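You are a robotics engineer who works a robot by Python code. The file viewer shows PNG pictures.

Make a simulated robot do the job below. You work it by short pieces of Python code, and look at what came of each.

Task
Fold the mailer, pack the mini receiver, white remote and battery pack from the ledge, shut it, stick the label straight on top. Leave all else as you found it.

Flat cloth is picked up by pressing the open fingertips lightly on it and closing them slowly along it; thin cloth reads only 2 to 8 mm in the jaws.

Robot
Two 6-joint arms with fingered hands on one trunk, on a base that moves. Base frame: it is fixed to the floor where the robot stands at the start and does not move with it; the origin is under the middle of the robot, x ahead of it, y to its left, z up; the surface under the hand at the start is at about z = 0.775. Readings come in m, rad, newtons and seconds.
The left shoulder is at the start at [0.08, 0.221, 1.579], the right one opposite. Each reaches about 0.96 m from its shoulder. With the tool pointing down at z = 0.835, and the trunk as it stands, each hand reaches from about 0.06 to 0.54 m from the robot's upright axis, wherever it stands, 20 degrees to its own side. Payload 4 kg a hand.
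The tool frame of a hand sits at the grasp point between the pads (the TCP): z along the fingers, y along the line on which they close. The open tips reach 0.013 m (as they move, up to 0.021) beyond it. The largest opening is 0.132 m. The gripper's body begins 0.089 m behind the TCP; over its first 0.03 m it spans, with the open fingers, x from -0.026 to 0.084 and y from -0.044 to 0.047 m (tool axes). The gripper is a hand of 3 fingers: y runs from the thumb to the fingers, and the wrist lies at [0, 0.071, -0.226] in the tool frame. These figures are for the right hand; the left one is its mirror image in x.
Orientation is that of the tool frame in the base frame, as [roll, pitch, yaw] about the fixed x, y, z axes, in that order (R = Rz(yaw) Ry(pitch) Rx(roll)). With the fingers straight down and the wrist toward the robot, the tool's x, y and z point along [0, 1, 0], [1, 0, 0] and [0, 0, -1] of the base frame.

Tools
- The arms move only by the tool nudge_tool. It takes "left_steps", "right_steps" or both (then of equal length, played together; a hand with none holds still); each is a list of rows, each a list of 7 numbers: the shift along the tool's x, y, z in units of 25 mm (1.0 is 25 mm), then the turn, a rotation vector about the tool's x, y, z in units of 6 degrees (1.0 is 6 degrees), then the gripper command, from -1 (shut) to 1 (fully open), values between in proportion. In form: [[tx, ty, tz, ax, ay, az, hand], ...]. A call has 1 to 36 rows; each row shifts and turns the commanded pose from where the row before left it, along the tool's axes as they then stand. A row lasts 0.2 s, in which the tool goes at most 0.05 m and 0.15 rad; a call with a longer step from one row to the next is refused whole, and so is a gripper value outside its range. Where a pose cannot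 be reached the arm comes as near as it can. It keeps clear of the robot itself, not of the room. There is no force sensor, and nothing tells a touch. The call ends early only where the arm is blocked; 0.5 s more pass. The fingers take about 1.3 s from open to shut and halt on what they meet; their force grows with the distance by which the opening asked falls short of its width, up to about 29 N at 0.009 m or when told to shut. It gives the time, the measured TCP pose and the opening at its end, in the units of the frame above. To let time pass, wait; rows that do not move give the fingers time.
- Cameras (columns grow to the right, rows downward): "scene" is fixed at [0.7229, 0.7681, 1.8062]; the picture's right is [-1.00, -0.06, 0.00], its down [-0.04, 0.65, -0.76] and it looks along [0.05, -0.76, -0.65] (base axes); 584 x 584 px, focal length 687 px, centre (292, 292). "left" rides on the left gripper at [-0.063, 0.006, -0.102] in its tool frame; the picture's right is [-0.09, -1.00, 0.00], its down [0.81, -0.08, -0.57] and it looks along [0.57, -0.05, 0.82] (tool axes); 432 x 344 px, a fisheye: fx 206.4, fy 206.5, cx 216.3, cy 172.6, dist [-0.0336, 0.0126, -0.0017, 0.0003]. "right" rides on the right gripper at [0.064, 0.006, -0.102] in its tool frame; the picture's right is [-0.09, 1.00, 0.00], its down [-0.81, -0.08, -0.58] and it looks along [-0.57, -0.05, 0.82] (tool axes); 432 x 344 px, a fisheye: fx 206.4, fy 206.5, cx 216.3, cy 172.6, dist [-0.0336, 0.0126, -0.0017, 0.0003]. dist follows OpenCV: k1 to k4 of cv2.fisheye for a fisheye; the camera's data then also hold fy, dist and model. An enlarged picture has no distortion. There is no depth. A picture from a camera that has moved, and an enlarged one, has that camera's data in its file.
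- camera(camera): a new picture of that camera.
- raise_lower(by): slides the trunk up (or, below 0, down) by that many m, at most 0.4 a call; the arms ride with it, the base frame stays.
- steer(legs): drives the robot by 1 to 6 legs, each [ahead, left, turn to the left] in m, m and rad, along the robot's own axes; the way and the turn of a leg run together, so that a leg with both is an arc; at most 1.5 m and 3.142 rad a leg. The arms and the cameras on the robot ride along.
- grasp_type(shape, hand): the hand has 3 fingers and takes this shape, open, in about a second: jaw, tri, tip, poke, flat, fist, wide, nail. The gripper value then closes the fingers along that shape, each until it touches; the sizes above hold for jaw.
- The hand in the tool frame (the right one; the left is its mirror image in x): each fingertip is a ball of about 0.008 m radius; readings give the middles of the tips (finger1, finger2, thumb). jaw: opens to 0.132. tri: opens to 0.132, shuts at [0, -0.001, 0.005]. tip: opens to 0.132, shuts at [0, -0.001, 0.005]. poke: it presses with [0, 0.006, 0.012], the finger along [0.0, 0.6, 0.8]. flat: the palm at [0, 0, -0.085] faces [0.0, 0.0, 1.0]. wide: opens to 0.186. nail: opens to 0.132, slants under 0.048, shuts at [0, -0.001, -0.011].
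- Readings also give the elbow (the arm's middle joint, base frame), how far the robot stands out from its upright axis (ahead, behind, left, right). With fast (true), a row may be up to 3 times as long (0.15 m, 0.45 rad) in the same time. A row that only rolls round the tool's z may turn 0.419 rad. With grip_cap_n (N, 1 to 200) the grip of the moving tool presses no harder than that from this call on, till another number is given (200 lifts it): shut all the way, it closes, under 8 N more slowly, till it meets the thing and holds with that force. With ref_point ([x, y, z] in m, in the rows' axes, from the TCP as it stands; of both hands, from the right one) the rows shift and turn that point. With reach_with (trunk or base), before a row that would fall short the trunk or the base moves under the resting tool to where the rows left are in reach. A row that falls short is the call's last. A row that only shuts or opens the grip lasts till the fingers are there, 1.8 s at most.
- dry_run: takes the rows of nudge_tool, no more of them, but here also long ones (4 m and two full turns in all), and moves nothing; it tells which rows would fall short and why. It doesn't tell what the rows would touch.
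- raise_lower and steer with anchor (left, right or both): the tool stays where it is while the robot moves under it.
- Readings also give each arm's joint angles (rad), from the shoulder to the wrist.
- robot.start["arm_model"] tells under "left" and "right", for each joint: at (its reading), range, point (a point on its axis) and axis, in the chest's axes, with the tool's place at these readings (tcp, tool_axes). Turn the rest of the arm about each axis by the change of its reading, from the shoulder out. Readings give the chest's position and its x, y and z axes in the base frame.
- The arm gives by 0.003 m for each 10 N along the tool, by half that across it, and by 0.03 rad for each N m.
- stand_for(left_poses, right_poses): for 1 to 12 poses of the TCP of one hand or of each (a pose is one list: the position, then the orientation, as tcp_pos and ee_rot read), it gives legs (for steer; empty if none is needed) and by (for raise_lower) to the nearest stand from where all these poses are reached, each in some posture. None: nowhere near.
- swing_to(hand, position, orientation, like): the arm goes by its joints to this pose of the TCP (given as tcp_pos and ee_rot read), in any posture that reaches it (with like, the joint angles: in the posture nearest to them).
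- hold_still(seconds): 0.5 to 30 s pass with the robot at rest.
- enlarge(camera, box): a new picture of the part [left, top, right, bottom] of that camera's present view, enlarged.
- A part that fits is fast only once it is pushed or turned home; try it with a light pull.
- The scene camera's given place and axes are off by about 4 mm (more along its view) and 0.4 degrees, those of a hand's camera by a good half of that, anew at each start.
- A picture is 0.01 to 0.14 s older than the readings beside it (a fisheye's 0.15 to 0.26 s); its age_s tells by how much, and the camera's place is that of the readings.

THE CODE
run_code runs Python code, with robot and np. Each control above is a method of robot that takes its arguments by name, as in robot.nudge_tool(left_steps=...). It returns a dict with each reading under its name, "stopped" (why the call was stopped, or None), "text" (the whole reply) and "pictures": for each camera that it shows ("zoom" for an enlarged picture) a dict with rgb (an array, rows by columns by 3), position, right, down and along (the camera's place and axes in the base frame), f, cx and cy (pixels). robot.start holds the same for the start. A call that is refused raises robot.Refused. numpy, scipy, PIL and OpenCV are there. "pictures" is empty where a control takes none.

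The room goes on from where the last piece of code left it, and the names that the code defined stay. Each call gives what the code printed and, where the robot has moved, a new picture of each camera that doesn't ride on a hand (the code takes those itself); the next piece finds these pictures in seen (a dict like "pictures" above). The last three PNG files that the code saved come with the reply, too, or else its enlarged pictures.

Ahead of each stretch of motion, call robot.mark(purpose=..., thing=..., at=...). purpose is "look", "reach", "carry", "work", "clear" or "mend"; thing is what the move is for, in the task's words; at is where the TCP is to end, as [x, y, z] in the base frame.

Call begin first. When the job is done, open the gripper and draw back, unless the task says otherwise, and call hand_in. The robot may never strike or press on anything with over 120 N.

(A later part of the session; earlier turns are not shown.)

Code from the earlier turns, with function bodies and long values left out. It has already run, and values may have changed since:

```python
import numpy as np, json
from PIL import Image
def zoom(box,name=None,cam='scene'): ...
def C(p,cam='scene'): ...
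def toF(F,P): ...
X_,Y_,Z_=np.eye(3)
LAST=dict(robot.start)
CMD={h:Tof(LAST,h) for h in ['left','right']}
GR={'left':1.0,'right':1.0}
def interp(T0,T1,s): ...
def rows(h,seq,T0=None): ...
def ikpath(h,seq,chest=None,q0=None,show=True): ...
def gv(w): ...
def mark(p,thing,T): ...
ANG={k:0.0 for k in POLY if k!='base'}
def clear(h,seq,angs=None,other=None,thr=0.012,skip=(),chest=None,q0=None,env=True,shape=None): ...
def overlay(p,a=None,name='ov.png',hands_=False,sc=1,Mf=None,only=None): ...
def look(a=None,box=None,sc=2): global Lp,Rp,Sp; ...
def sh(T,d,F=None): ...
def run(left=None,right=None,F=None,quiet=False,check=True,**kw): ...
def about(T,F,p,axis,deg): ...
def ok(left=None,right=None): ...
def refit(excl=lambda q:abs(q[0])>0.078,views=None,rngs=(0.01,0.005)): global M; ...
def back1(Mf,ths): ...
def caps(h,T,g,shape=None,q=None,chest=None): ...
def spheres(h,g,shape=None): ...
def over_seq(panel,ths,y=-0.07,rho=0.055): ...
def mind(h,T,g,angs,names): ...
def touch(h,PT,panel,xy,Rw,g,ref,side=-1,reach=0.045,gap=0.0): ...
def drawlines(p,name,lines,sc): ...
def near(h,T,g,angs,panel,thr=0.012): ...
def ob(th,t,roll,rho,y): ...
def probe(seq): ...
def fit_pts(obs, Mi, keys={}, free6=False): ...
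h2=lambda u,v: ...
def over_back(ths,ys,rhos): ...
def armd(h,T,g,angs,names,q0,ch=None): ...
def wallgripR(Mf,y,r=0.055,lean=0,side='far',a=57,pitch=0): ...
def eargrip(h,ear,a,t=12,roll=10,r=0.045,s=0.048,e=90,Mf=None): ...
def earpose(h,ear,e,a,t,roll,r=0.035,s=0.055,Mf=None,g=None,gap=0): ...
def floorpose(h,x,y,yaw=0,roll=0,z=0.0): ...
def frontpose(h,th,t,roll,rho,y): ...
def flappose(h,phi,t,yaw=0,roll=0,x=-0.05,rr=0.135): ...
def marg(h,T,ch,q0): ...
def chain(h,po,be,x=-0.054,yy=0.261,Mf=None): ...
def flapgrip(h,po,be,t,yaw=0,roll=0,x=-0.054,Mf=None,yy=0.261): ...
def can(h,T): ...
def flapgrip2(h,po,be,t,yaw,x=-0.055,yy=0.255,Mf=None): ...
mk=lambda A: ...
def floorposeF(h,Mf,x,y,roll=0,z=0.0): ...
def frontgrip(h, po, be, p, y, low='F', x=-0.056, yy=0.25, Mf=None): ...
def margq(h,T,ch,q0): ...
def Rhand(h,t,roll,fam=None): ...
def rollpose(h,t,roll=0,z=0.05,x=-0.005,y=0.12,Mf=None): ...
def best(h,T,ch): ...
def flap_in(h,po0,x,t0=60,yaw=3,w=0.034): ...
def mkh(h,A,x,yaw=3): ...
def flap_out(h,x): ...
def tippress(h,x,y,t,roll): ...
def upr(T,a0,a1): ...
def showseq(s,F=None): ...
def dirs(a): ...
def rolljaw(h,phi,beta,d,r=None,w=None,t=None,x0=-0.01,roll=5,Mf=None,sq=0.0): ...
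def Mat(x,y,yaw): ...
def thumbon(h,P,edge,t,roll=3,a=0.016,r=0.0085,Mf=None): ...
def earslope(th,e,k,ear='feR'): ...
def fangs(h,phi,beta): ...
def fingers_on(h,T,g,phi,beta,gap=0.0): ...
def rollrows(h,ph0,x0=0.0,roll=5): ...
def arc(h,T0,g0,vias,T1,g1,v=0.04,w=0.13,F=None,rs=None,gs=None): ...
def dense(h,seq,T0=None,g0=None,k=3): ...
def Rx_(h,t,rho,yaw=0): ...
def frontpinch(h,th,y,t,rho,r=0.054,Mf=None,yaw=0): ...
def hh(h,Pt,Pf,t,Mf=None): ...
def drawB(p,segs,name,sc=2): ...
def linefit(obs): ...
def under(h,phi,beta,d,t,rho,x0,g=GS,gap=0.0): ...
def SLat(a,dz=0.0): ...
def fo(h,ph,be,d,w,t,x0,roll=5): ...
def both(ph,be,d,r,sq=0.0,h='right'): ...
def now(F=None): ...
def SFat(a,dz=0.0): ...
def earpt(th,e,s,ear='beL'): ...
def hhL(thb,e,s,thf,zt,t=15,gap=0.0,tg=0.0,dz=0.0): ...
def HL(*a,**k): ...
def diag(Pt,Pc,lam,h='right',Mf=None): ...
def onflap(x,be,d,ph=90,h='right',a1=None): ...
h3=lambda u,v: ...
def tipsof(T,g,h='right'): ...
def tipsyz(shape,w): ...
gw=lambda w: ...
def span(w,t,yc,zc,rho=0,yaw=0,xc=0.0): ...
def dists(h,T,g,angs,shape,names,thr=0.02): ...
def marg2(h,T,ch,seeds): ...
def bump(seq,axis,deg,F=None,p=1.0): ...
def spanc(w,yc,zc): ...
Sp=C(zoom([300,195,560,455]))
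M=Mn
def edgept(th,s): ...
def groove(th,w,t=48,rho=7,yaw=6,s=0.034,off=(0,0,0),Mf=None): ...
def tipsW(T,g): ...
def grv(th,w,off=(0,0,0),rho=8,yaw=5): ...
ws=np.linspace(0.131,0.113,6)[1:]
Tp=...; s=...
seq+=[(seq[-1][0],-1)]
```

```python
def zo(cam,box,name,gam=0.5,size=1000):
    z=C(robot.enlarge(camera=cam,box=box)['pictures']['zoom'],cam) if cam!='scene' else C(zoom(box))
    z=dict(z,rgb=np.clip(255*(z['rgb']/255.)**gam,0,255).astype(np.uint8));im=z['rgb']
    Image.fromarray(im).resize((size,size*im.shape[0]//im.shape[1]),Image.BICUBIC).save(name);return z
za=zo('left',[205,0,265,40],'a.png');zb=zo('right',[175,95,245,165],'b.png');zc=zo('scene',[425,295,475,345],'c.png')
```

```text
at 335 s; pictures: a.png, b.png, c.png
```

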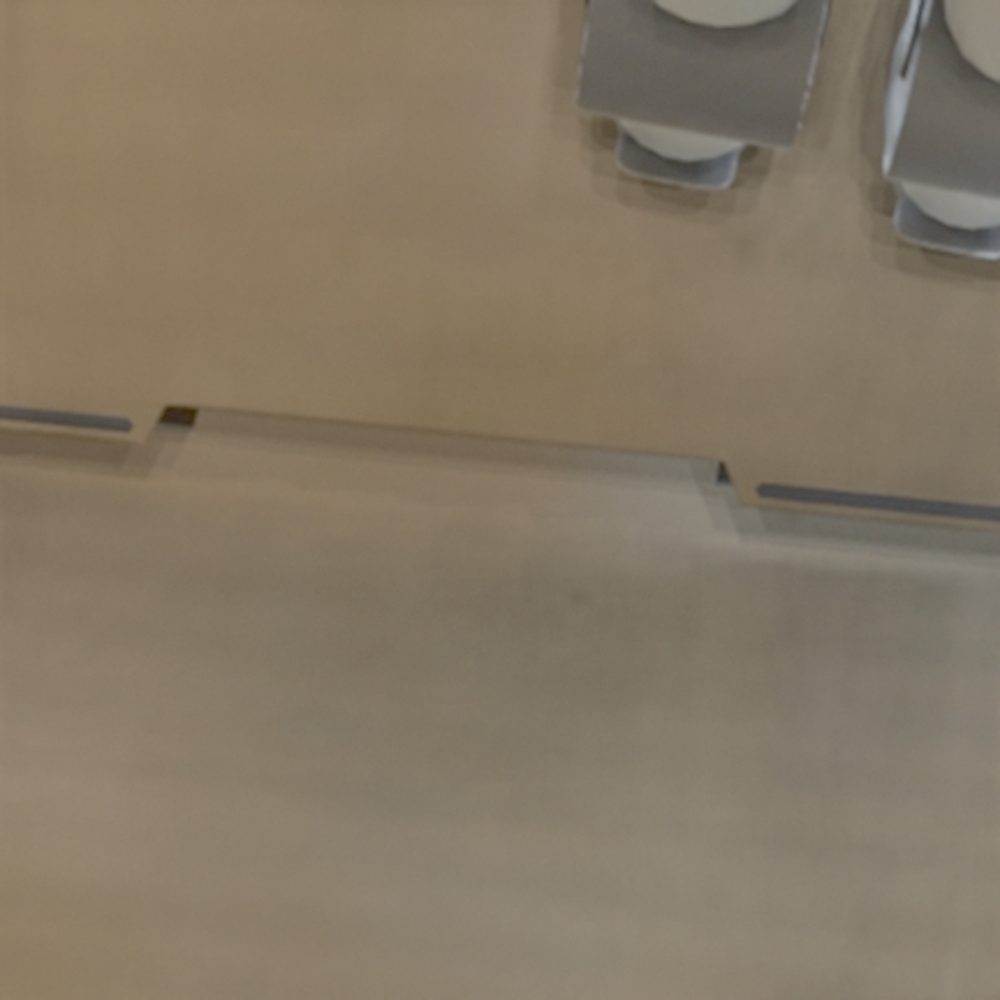

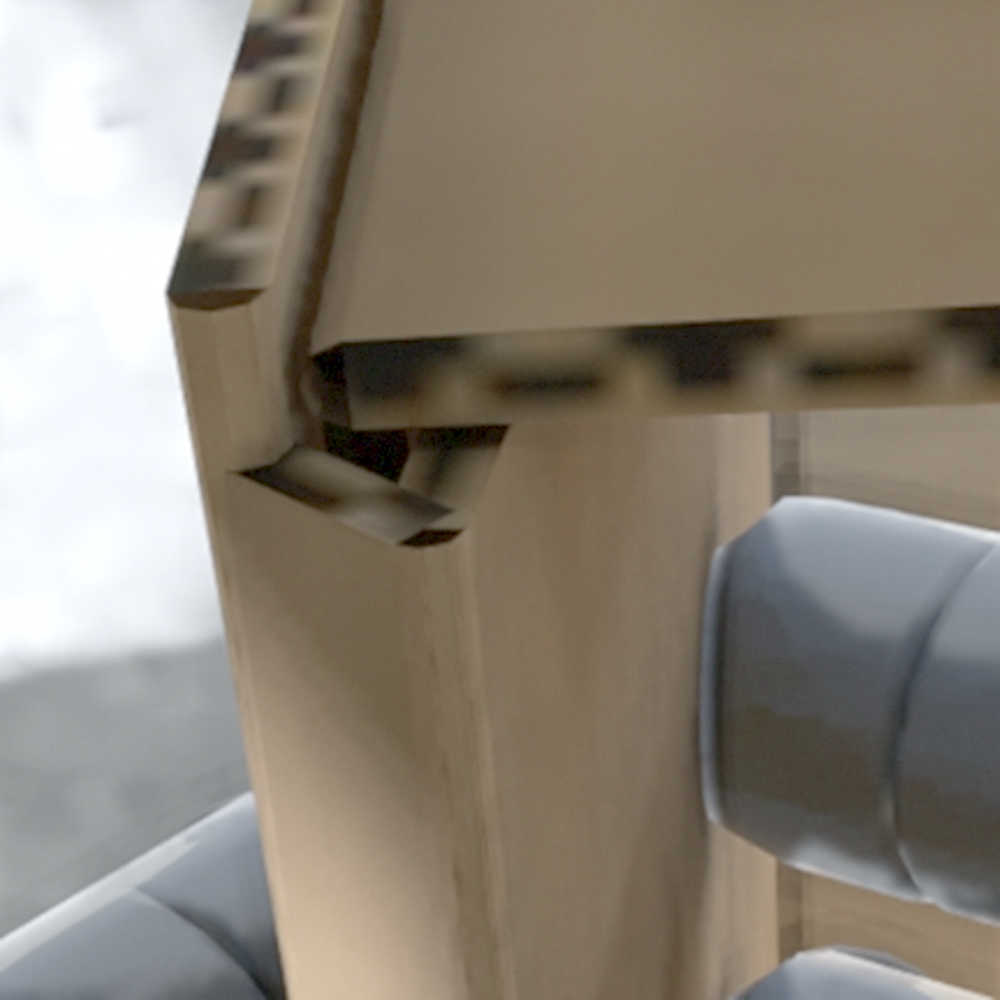

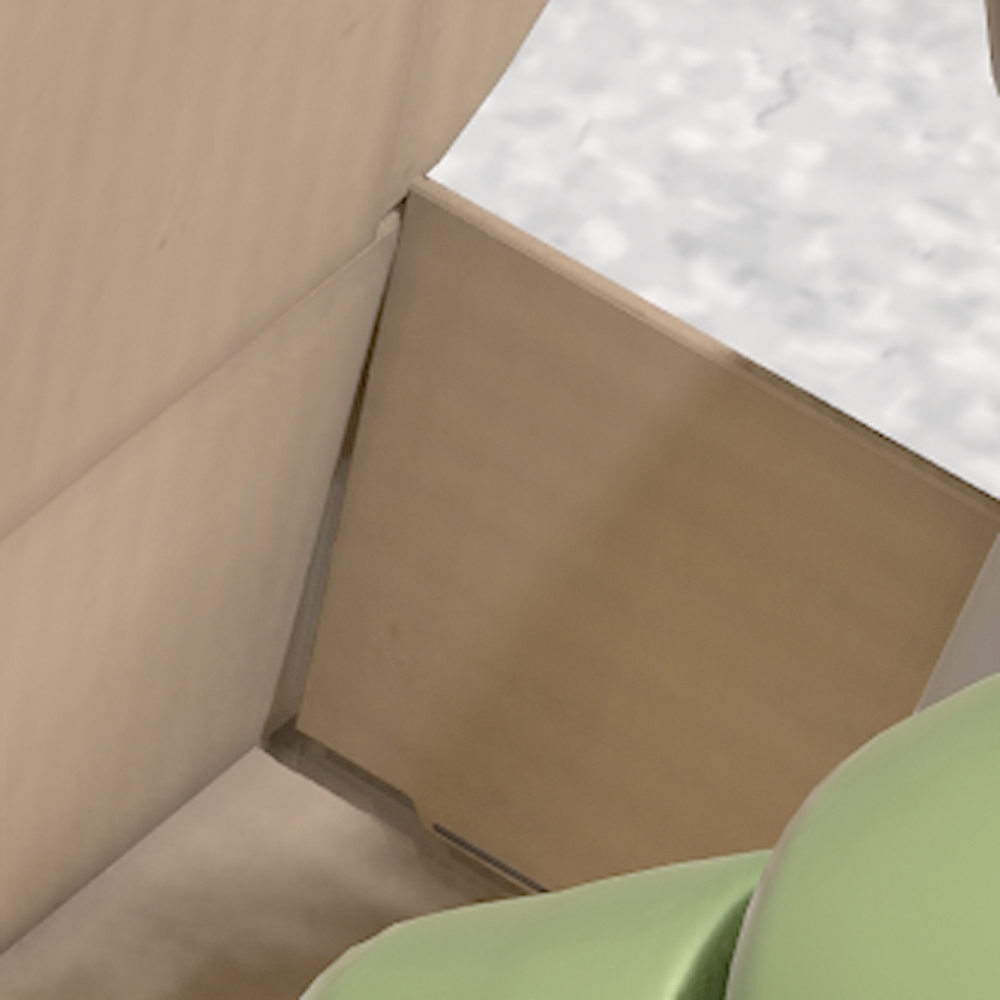

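```python
Tc=CMD['right'];p=toF(M,Tc[:3,3])
s=[(sh(about(Tc,M,p,-X_,a),[0,0.0003*i,-dz],M),-1) for i,(a,dz) in enumerate(((2,0.002),(4,0.004),(6,0.006),(7,0.008)))]
print(tipsof(s[-1][0],gv(0.009)).round(4).tolist(),tipsof(Tc,gv(0.009)).round(4).tolist());ikpath('right',s)
if ok(None,s):
    mark('work','mailer right inner wall tabs',s[-1][0])
    r=run(right=s,F=M,grip_cap_n=22)
    za=zo('left',[190,0,280,45],'a.png');zb=zo('right',[175,95,245,165],'b.png');zc=zo('scene',[425,295,475,345],'c.png')
```

```text
[[-0.046, -0.1038, 0.0187], [-0.022, -0.1036, 0.0208], [-0.0341, -0.1298, 0.0244]] [[-0.046, -0.1039, 0.0282], [-0.022, -0.1039, 0.0303], [-0.0341, -0.1303, 0.0307]]
right 4 rows; max err 0.0000 margins [1.34 1.32 0.78 2.18 0.26 2.15] maxstep 0.05 q_end [-0.53  0.22  0.    1.01 -0.69 -1.75 -0.8 ]
['every row is in reach']
left tcp [-0.0231  0.1204  0.0576] meas-cmd(mm) [ 3.3 -0.6  3.1] ang 1.18 w 0.1124 tips [[0.0403, 0.1148, 0.0703], [0.0456, 0.1335, 0.0547], [-0.0866, 0.1108, 0.0476]]
right tcp [-0.0348 -0.1164  0.0375] meas-cmd(mm) [-0.3 -1.1 10.9] ang 0.53 w 0.0195 tips [[-0.0464, -0.1065, 0.0325], [-0.0229, -0.1072, 0.0363], [-0.0349, -0.1272, 0.0396]]
stopped None clock 336.0
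chest tilt [-0.0002 -0.0008]
at 336 s; pictures: scene, a.png, b.png, c.png
```

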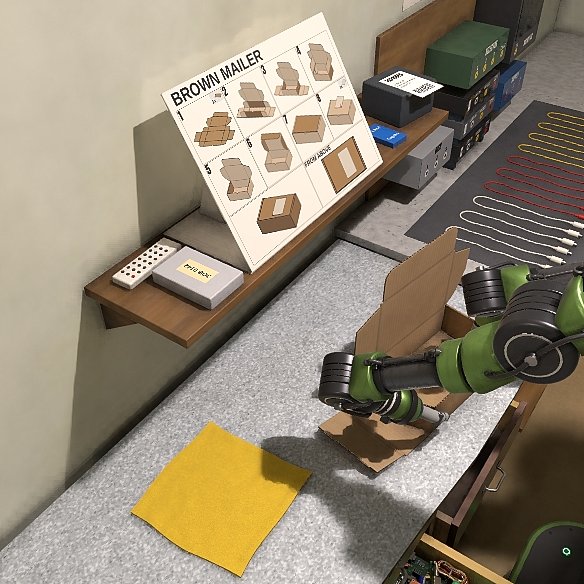

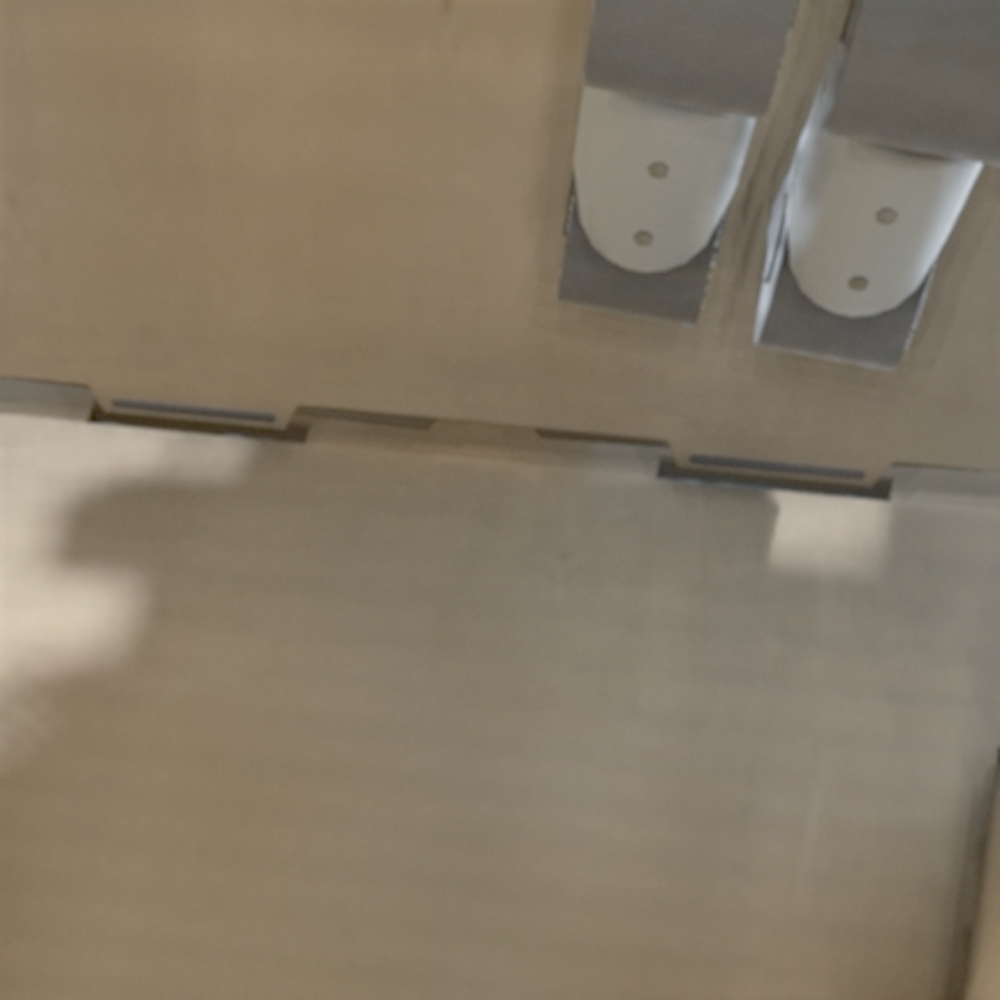

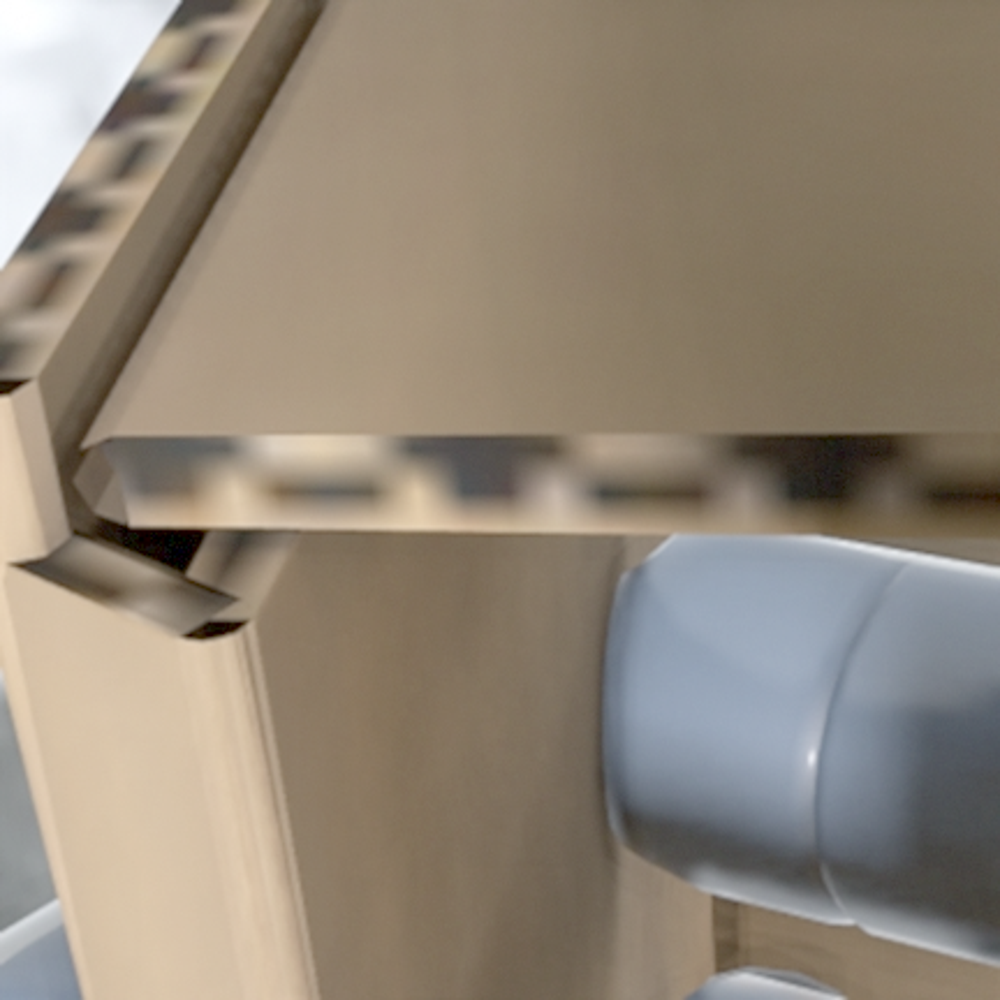

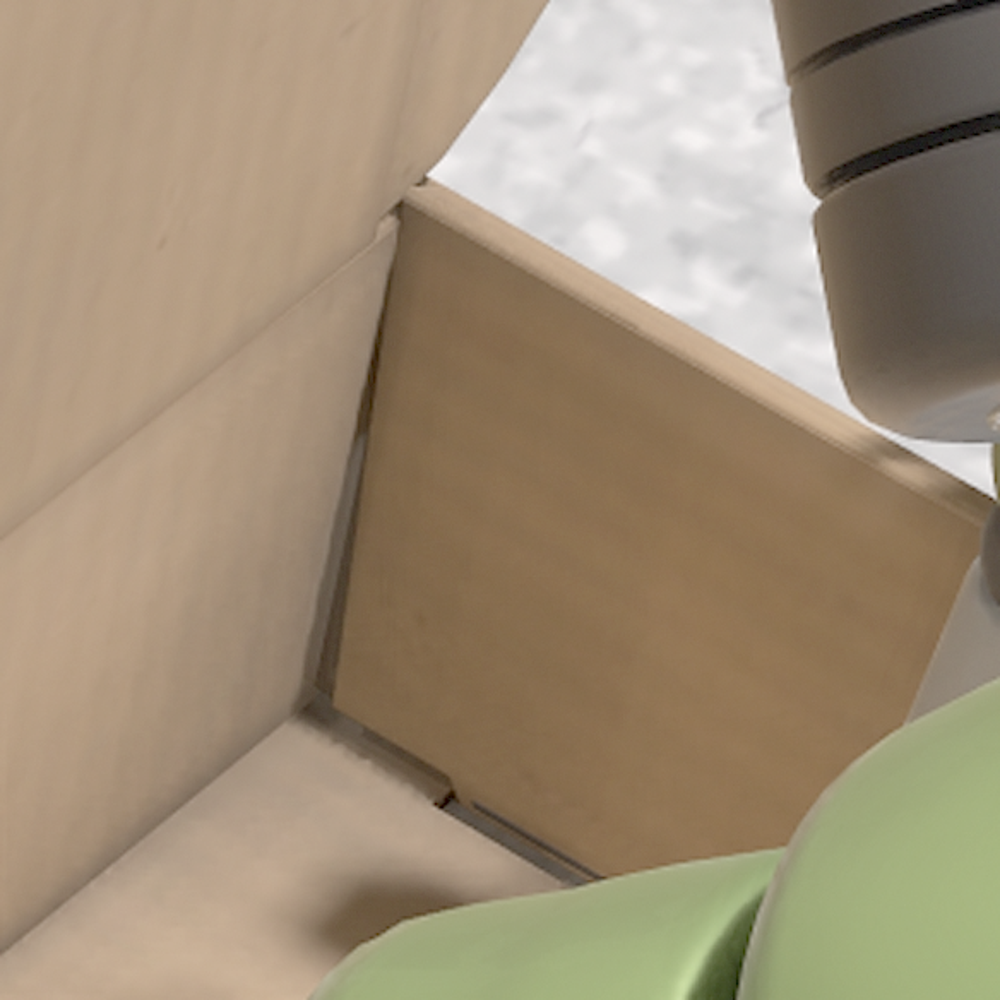

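```python
Tc=CMD['right'];p=toF(M,Tc[:3,3])
s=[(sh(about(Tc,M,p,-X_,a),[0,0.0,-dz],M),-1) for i,(a,dz) in enumerate(((1.5,0.002),(3,0.004),(4.5,0.006)))]
ikpath('right',s);clear('right',s[-1:],ANG,other=(CMD['left'],GR['left']),thr=0.03,skip=('outR','spR','inR','feR','beR','base'))
if ok(None,s):
    r=run(right=s,F=M,grip_cap_n=25);print(r['right_fingertips'])
    za=zo('left',[190,0,280,45],'a.png');zb=zo('right',[150,95,240,185],'b.png');zc=zo('scene',[425,295,475,345],'c.png')
```

```text
right 3 rows; max err 0.0000 margins [1.31 1.4  0.63 2.14 0.25 2.22] maxstep 0.05 q_end [-0.56  0.29  0.    0.86 -0.72 -1.76 -0.75]
right 1 rows; max err 0.0000 margins [1.31 1.44 0.63 2.14 0.25 2.25] maxstep 0.00 q_end [-0.56  0.29  0.    0.86 -0.72 -1.76 -0.75]
  nail-table 0@0; ftip-table 4@0; ttip-table 10@0; f2-table 11@0; f1-front 15@0; f2-front 18@0; ftip-front 22@0; nail-front 26@0; t2-table 28@0
['every row is in reach']
left tcp [-0.0209  0.1202  0.0583] meas-cmd(mm) [ 5.5 -0.8  3.8] ang 1.39 w 0.113 tips [[0.0425, 0.1148, 0.0711], [0.0457, 0.1324, 0.0539], [-0.0844, 0.1103, 0.0482]]
right tcp [-0.0344 -0.1144  0.0333] meas-cmd(mm) [ 0.   0.9 12.7] ang 0.62 w 0.021 tips [[-0.047, -0.1053, 0.0304], [-0.0226, -0.1067, 0.0329], [-0.0342, -0.1268, 0.0351]]
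stopped None clock 337.3
chest tilt [ 0.0002 -0.001 ]
[[0.0126, 0.0094, -0.0005], [-0.0119, 0.0077, -0.0002], [-0.0002, -0.0125, 0.0011]]
at 337 s; pictures: scene, a.png, b.png, c.png
```

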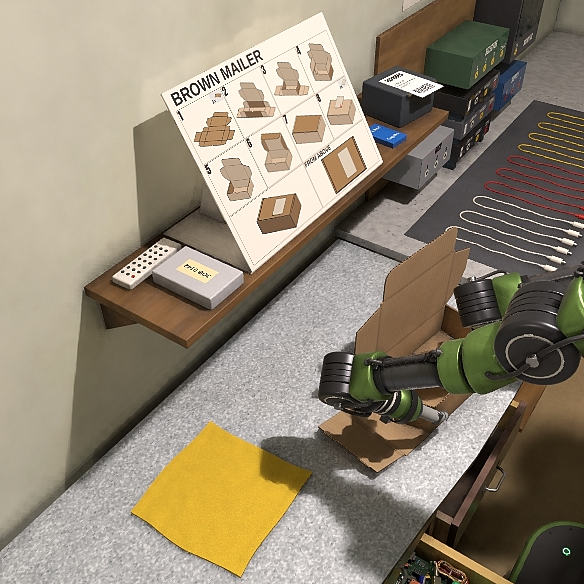

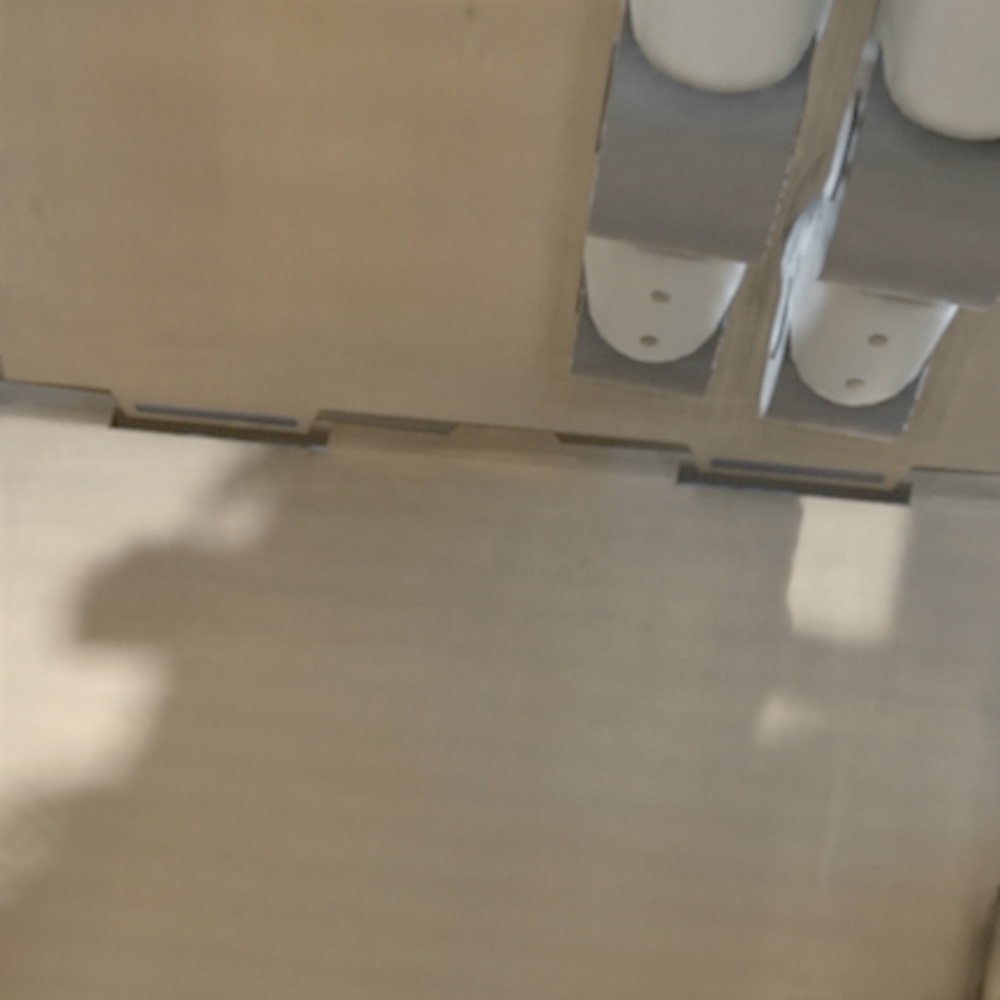

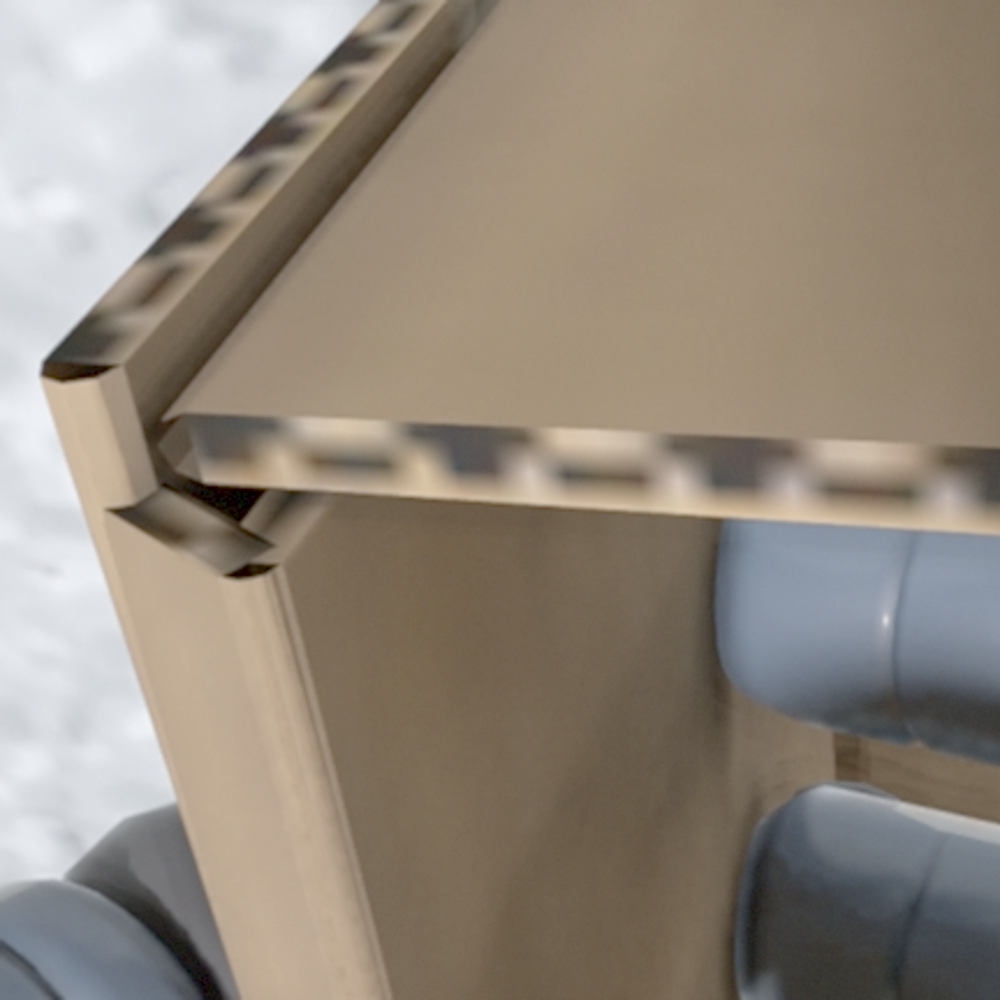

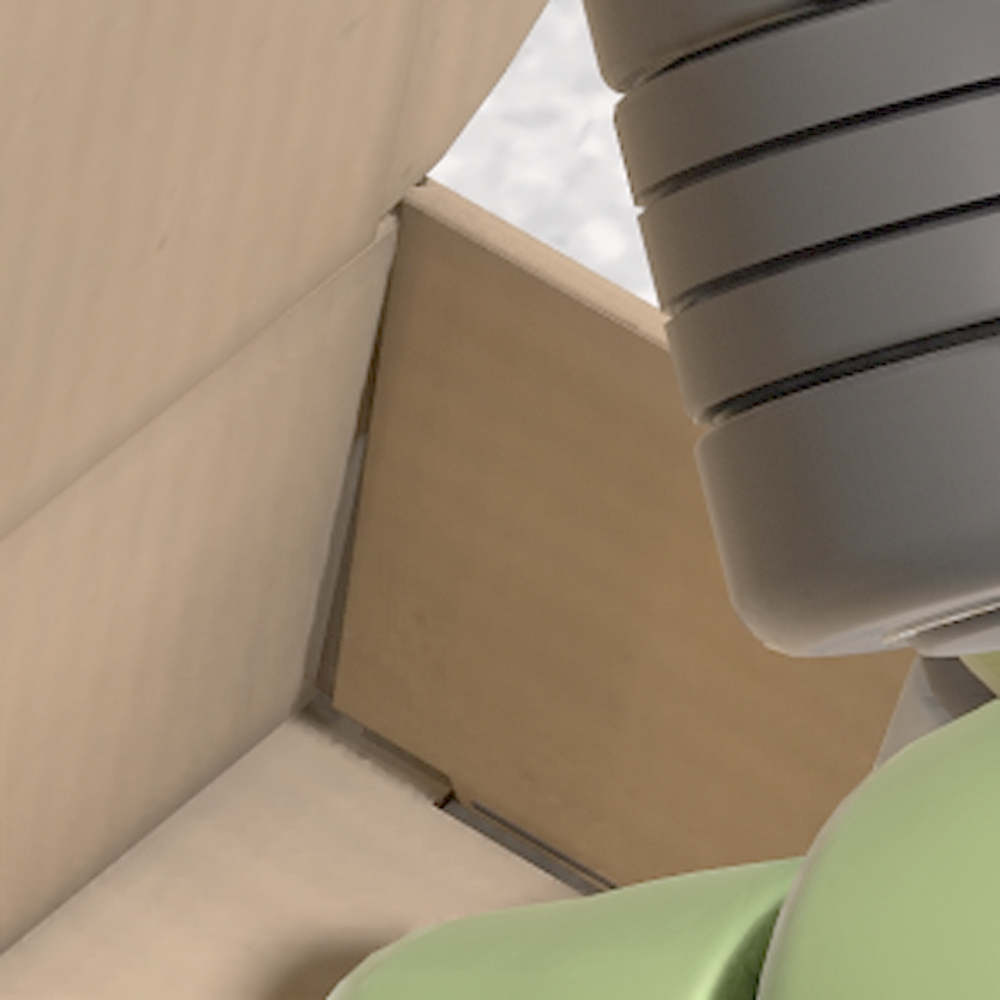

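```python
s=[grv(90,0.122,(-0.004,0,-0.002),rho=6.5,yaw=5.9),grv(90,0.134,(-0.002,0.001,0.006),rho=8,yaw=5.9),grv(90,0.14,(-0.002,0.003,0.018),rho=9,yaw=5.9),grv(90,0.14,(-0.004,0.006,0.030),rho=10,yaw=5.9)]
ikpath('left',s)
if ok(s):
    mark('clear','mailer front and back walls',s[-1][0])
    r=run(left=s,F=M,grip_cap_n=14);print(r['right_fingertips'])
    za=zo('left',[185,10,275,60],'a.png');zc=zo('scene',[425,295,475,345],'c.png')
    Lp=C(robot.camera(camera='left')['pictures']['left'],'left');overlay(Lp,ANG,'l.png',sc=2)
```

```text
left 4 rows; max err 0.0000 margins [1.71 1.5  0.19 2.36 0.06 2.35] maxstep 0.18 q_end [ 0.16  0.35  0.    0.84  0.5  -1.95 -0.59]
['every row is in reach']
left tcp [-0.0371  0.1223  0.0853] meas-cmd(mm) [ 1.  -2.7  2.1] ang 0.19 w 0.1418 tips [[0.039, 0.1192, 0.1046], [0.0401, 0.1357, 0.087], [-0.1142, 0.1126, 0.0706]]
right tcp [-0.0342 -0.114   0.0327] meas-cmd(mm) [ 0.3  1.3 12.1] ang 0.44 w 0.0206 tips [[-0.0458, -0.106, 0.0302], [-0.0223, -0.1063, 0.0323], [-0.0347, -0.1271, 0.0348]]
stopped None clock 339.4
chest tilt [ 0.    -0.001]
[[0.0117, 0.0083, -0.0005], [-0.0119, 0.0077, -0.0002], [0.0005, -0.0132, 0.0009]]
at 339 s; pictures: scene, a.png, c.png, l.png
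```

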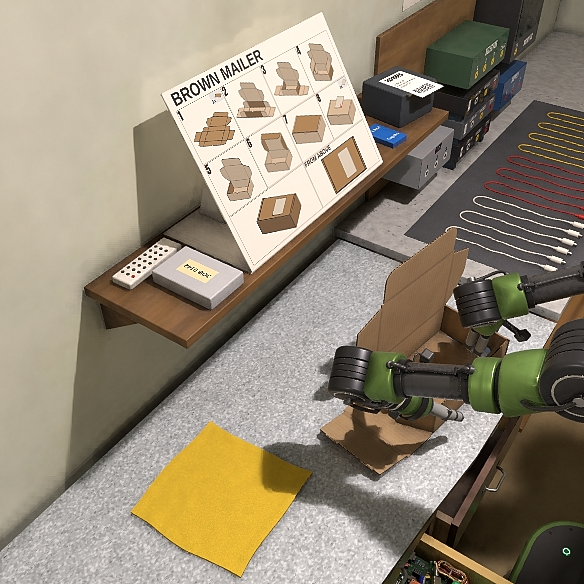

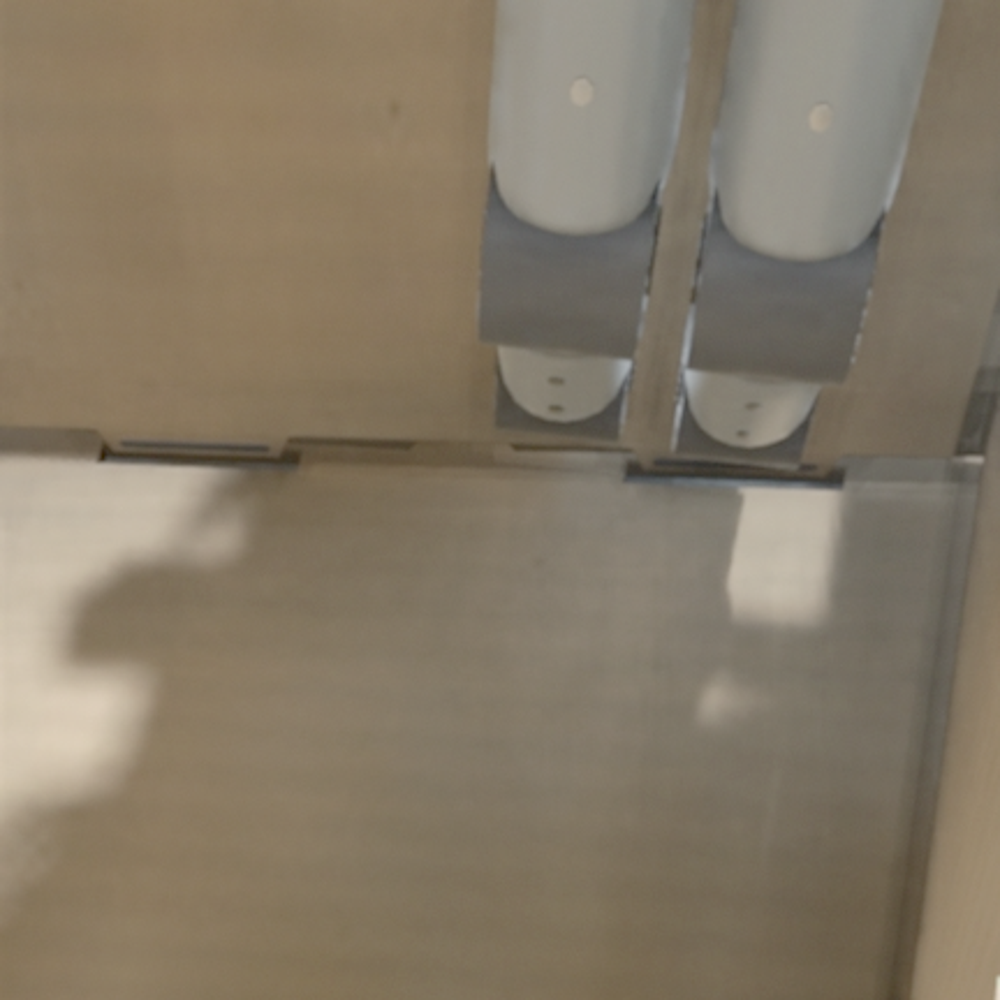

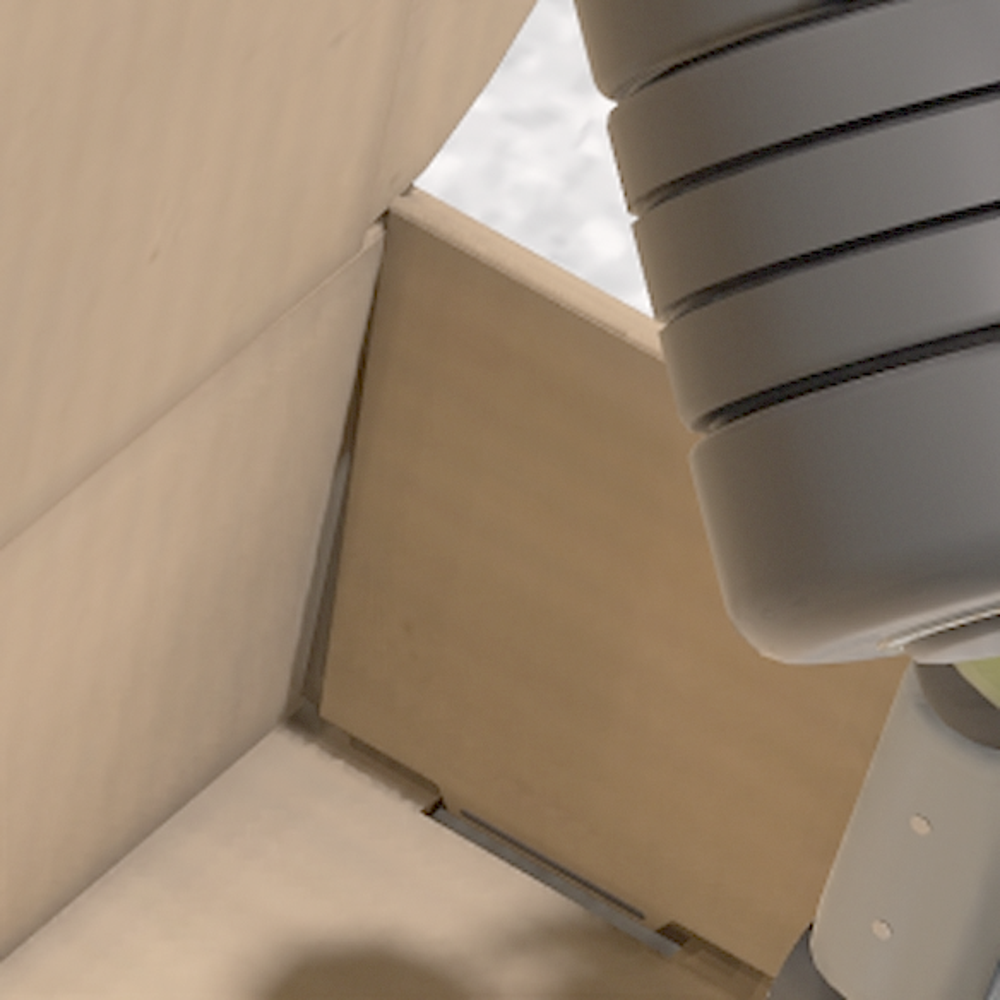

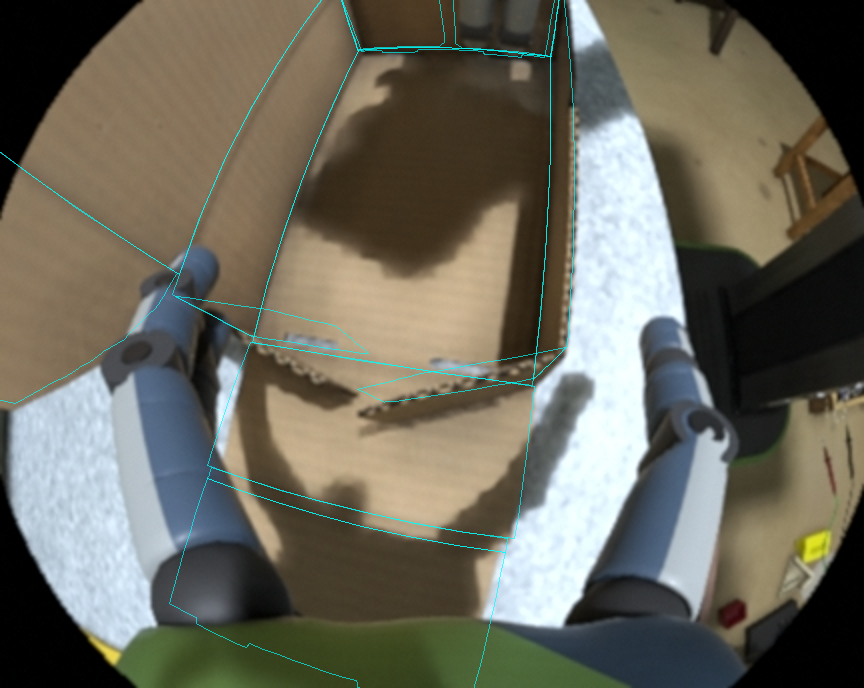

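```python
look(ANG,[300,195,560,455]);Sq=Sp
im=np.clip(255*(Rp['rgb']/255.)**0.55,0,255).astype(np.uint8);Image.fromarray(im).resize((1296,1032),Image.BICUBIC).save('r.png')
Image.fromarray(Sp['rgb']).resize((1168,1168),Image.BICUBIC).save('s.png');Image.fromarray(np.clip(255*(Lp['rgb']/255.)**0.7,0,255).astype(np.uint8)).resize((1296,1032),Image.BICUBIC).save('l.png')
```

```text
at 339 s; pictures: r.png, s.png, l.png
```

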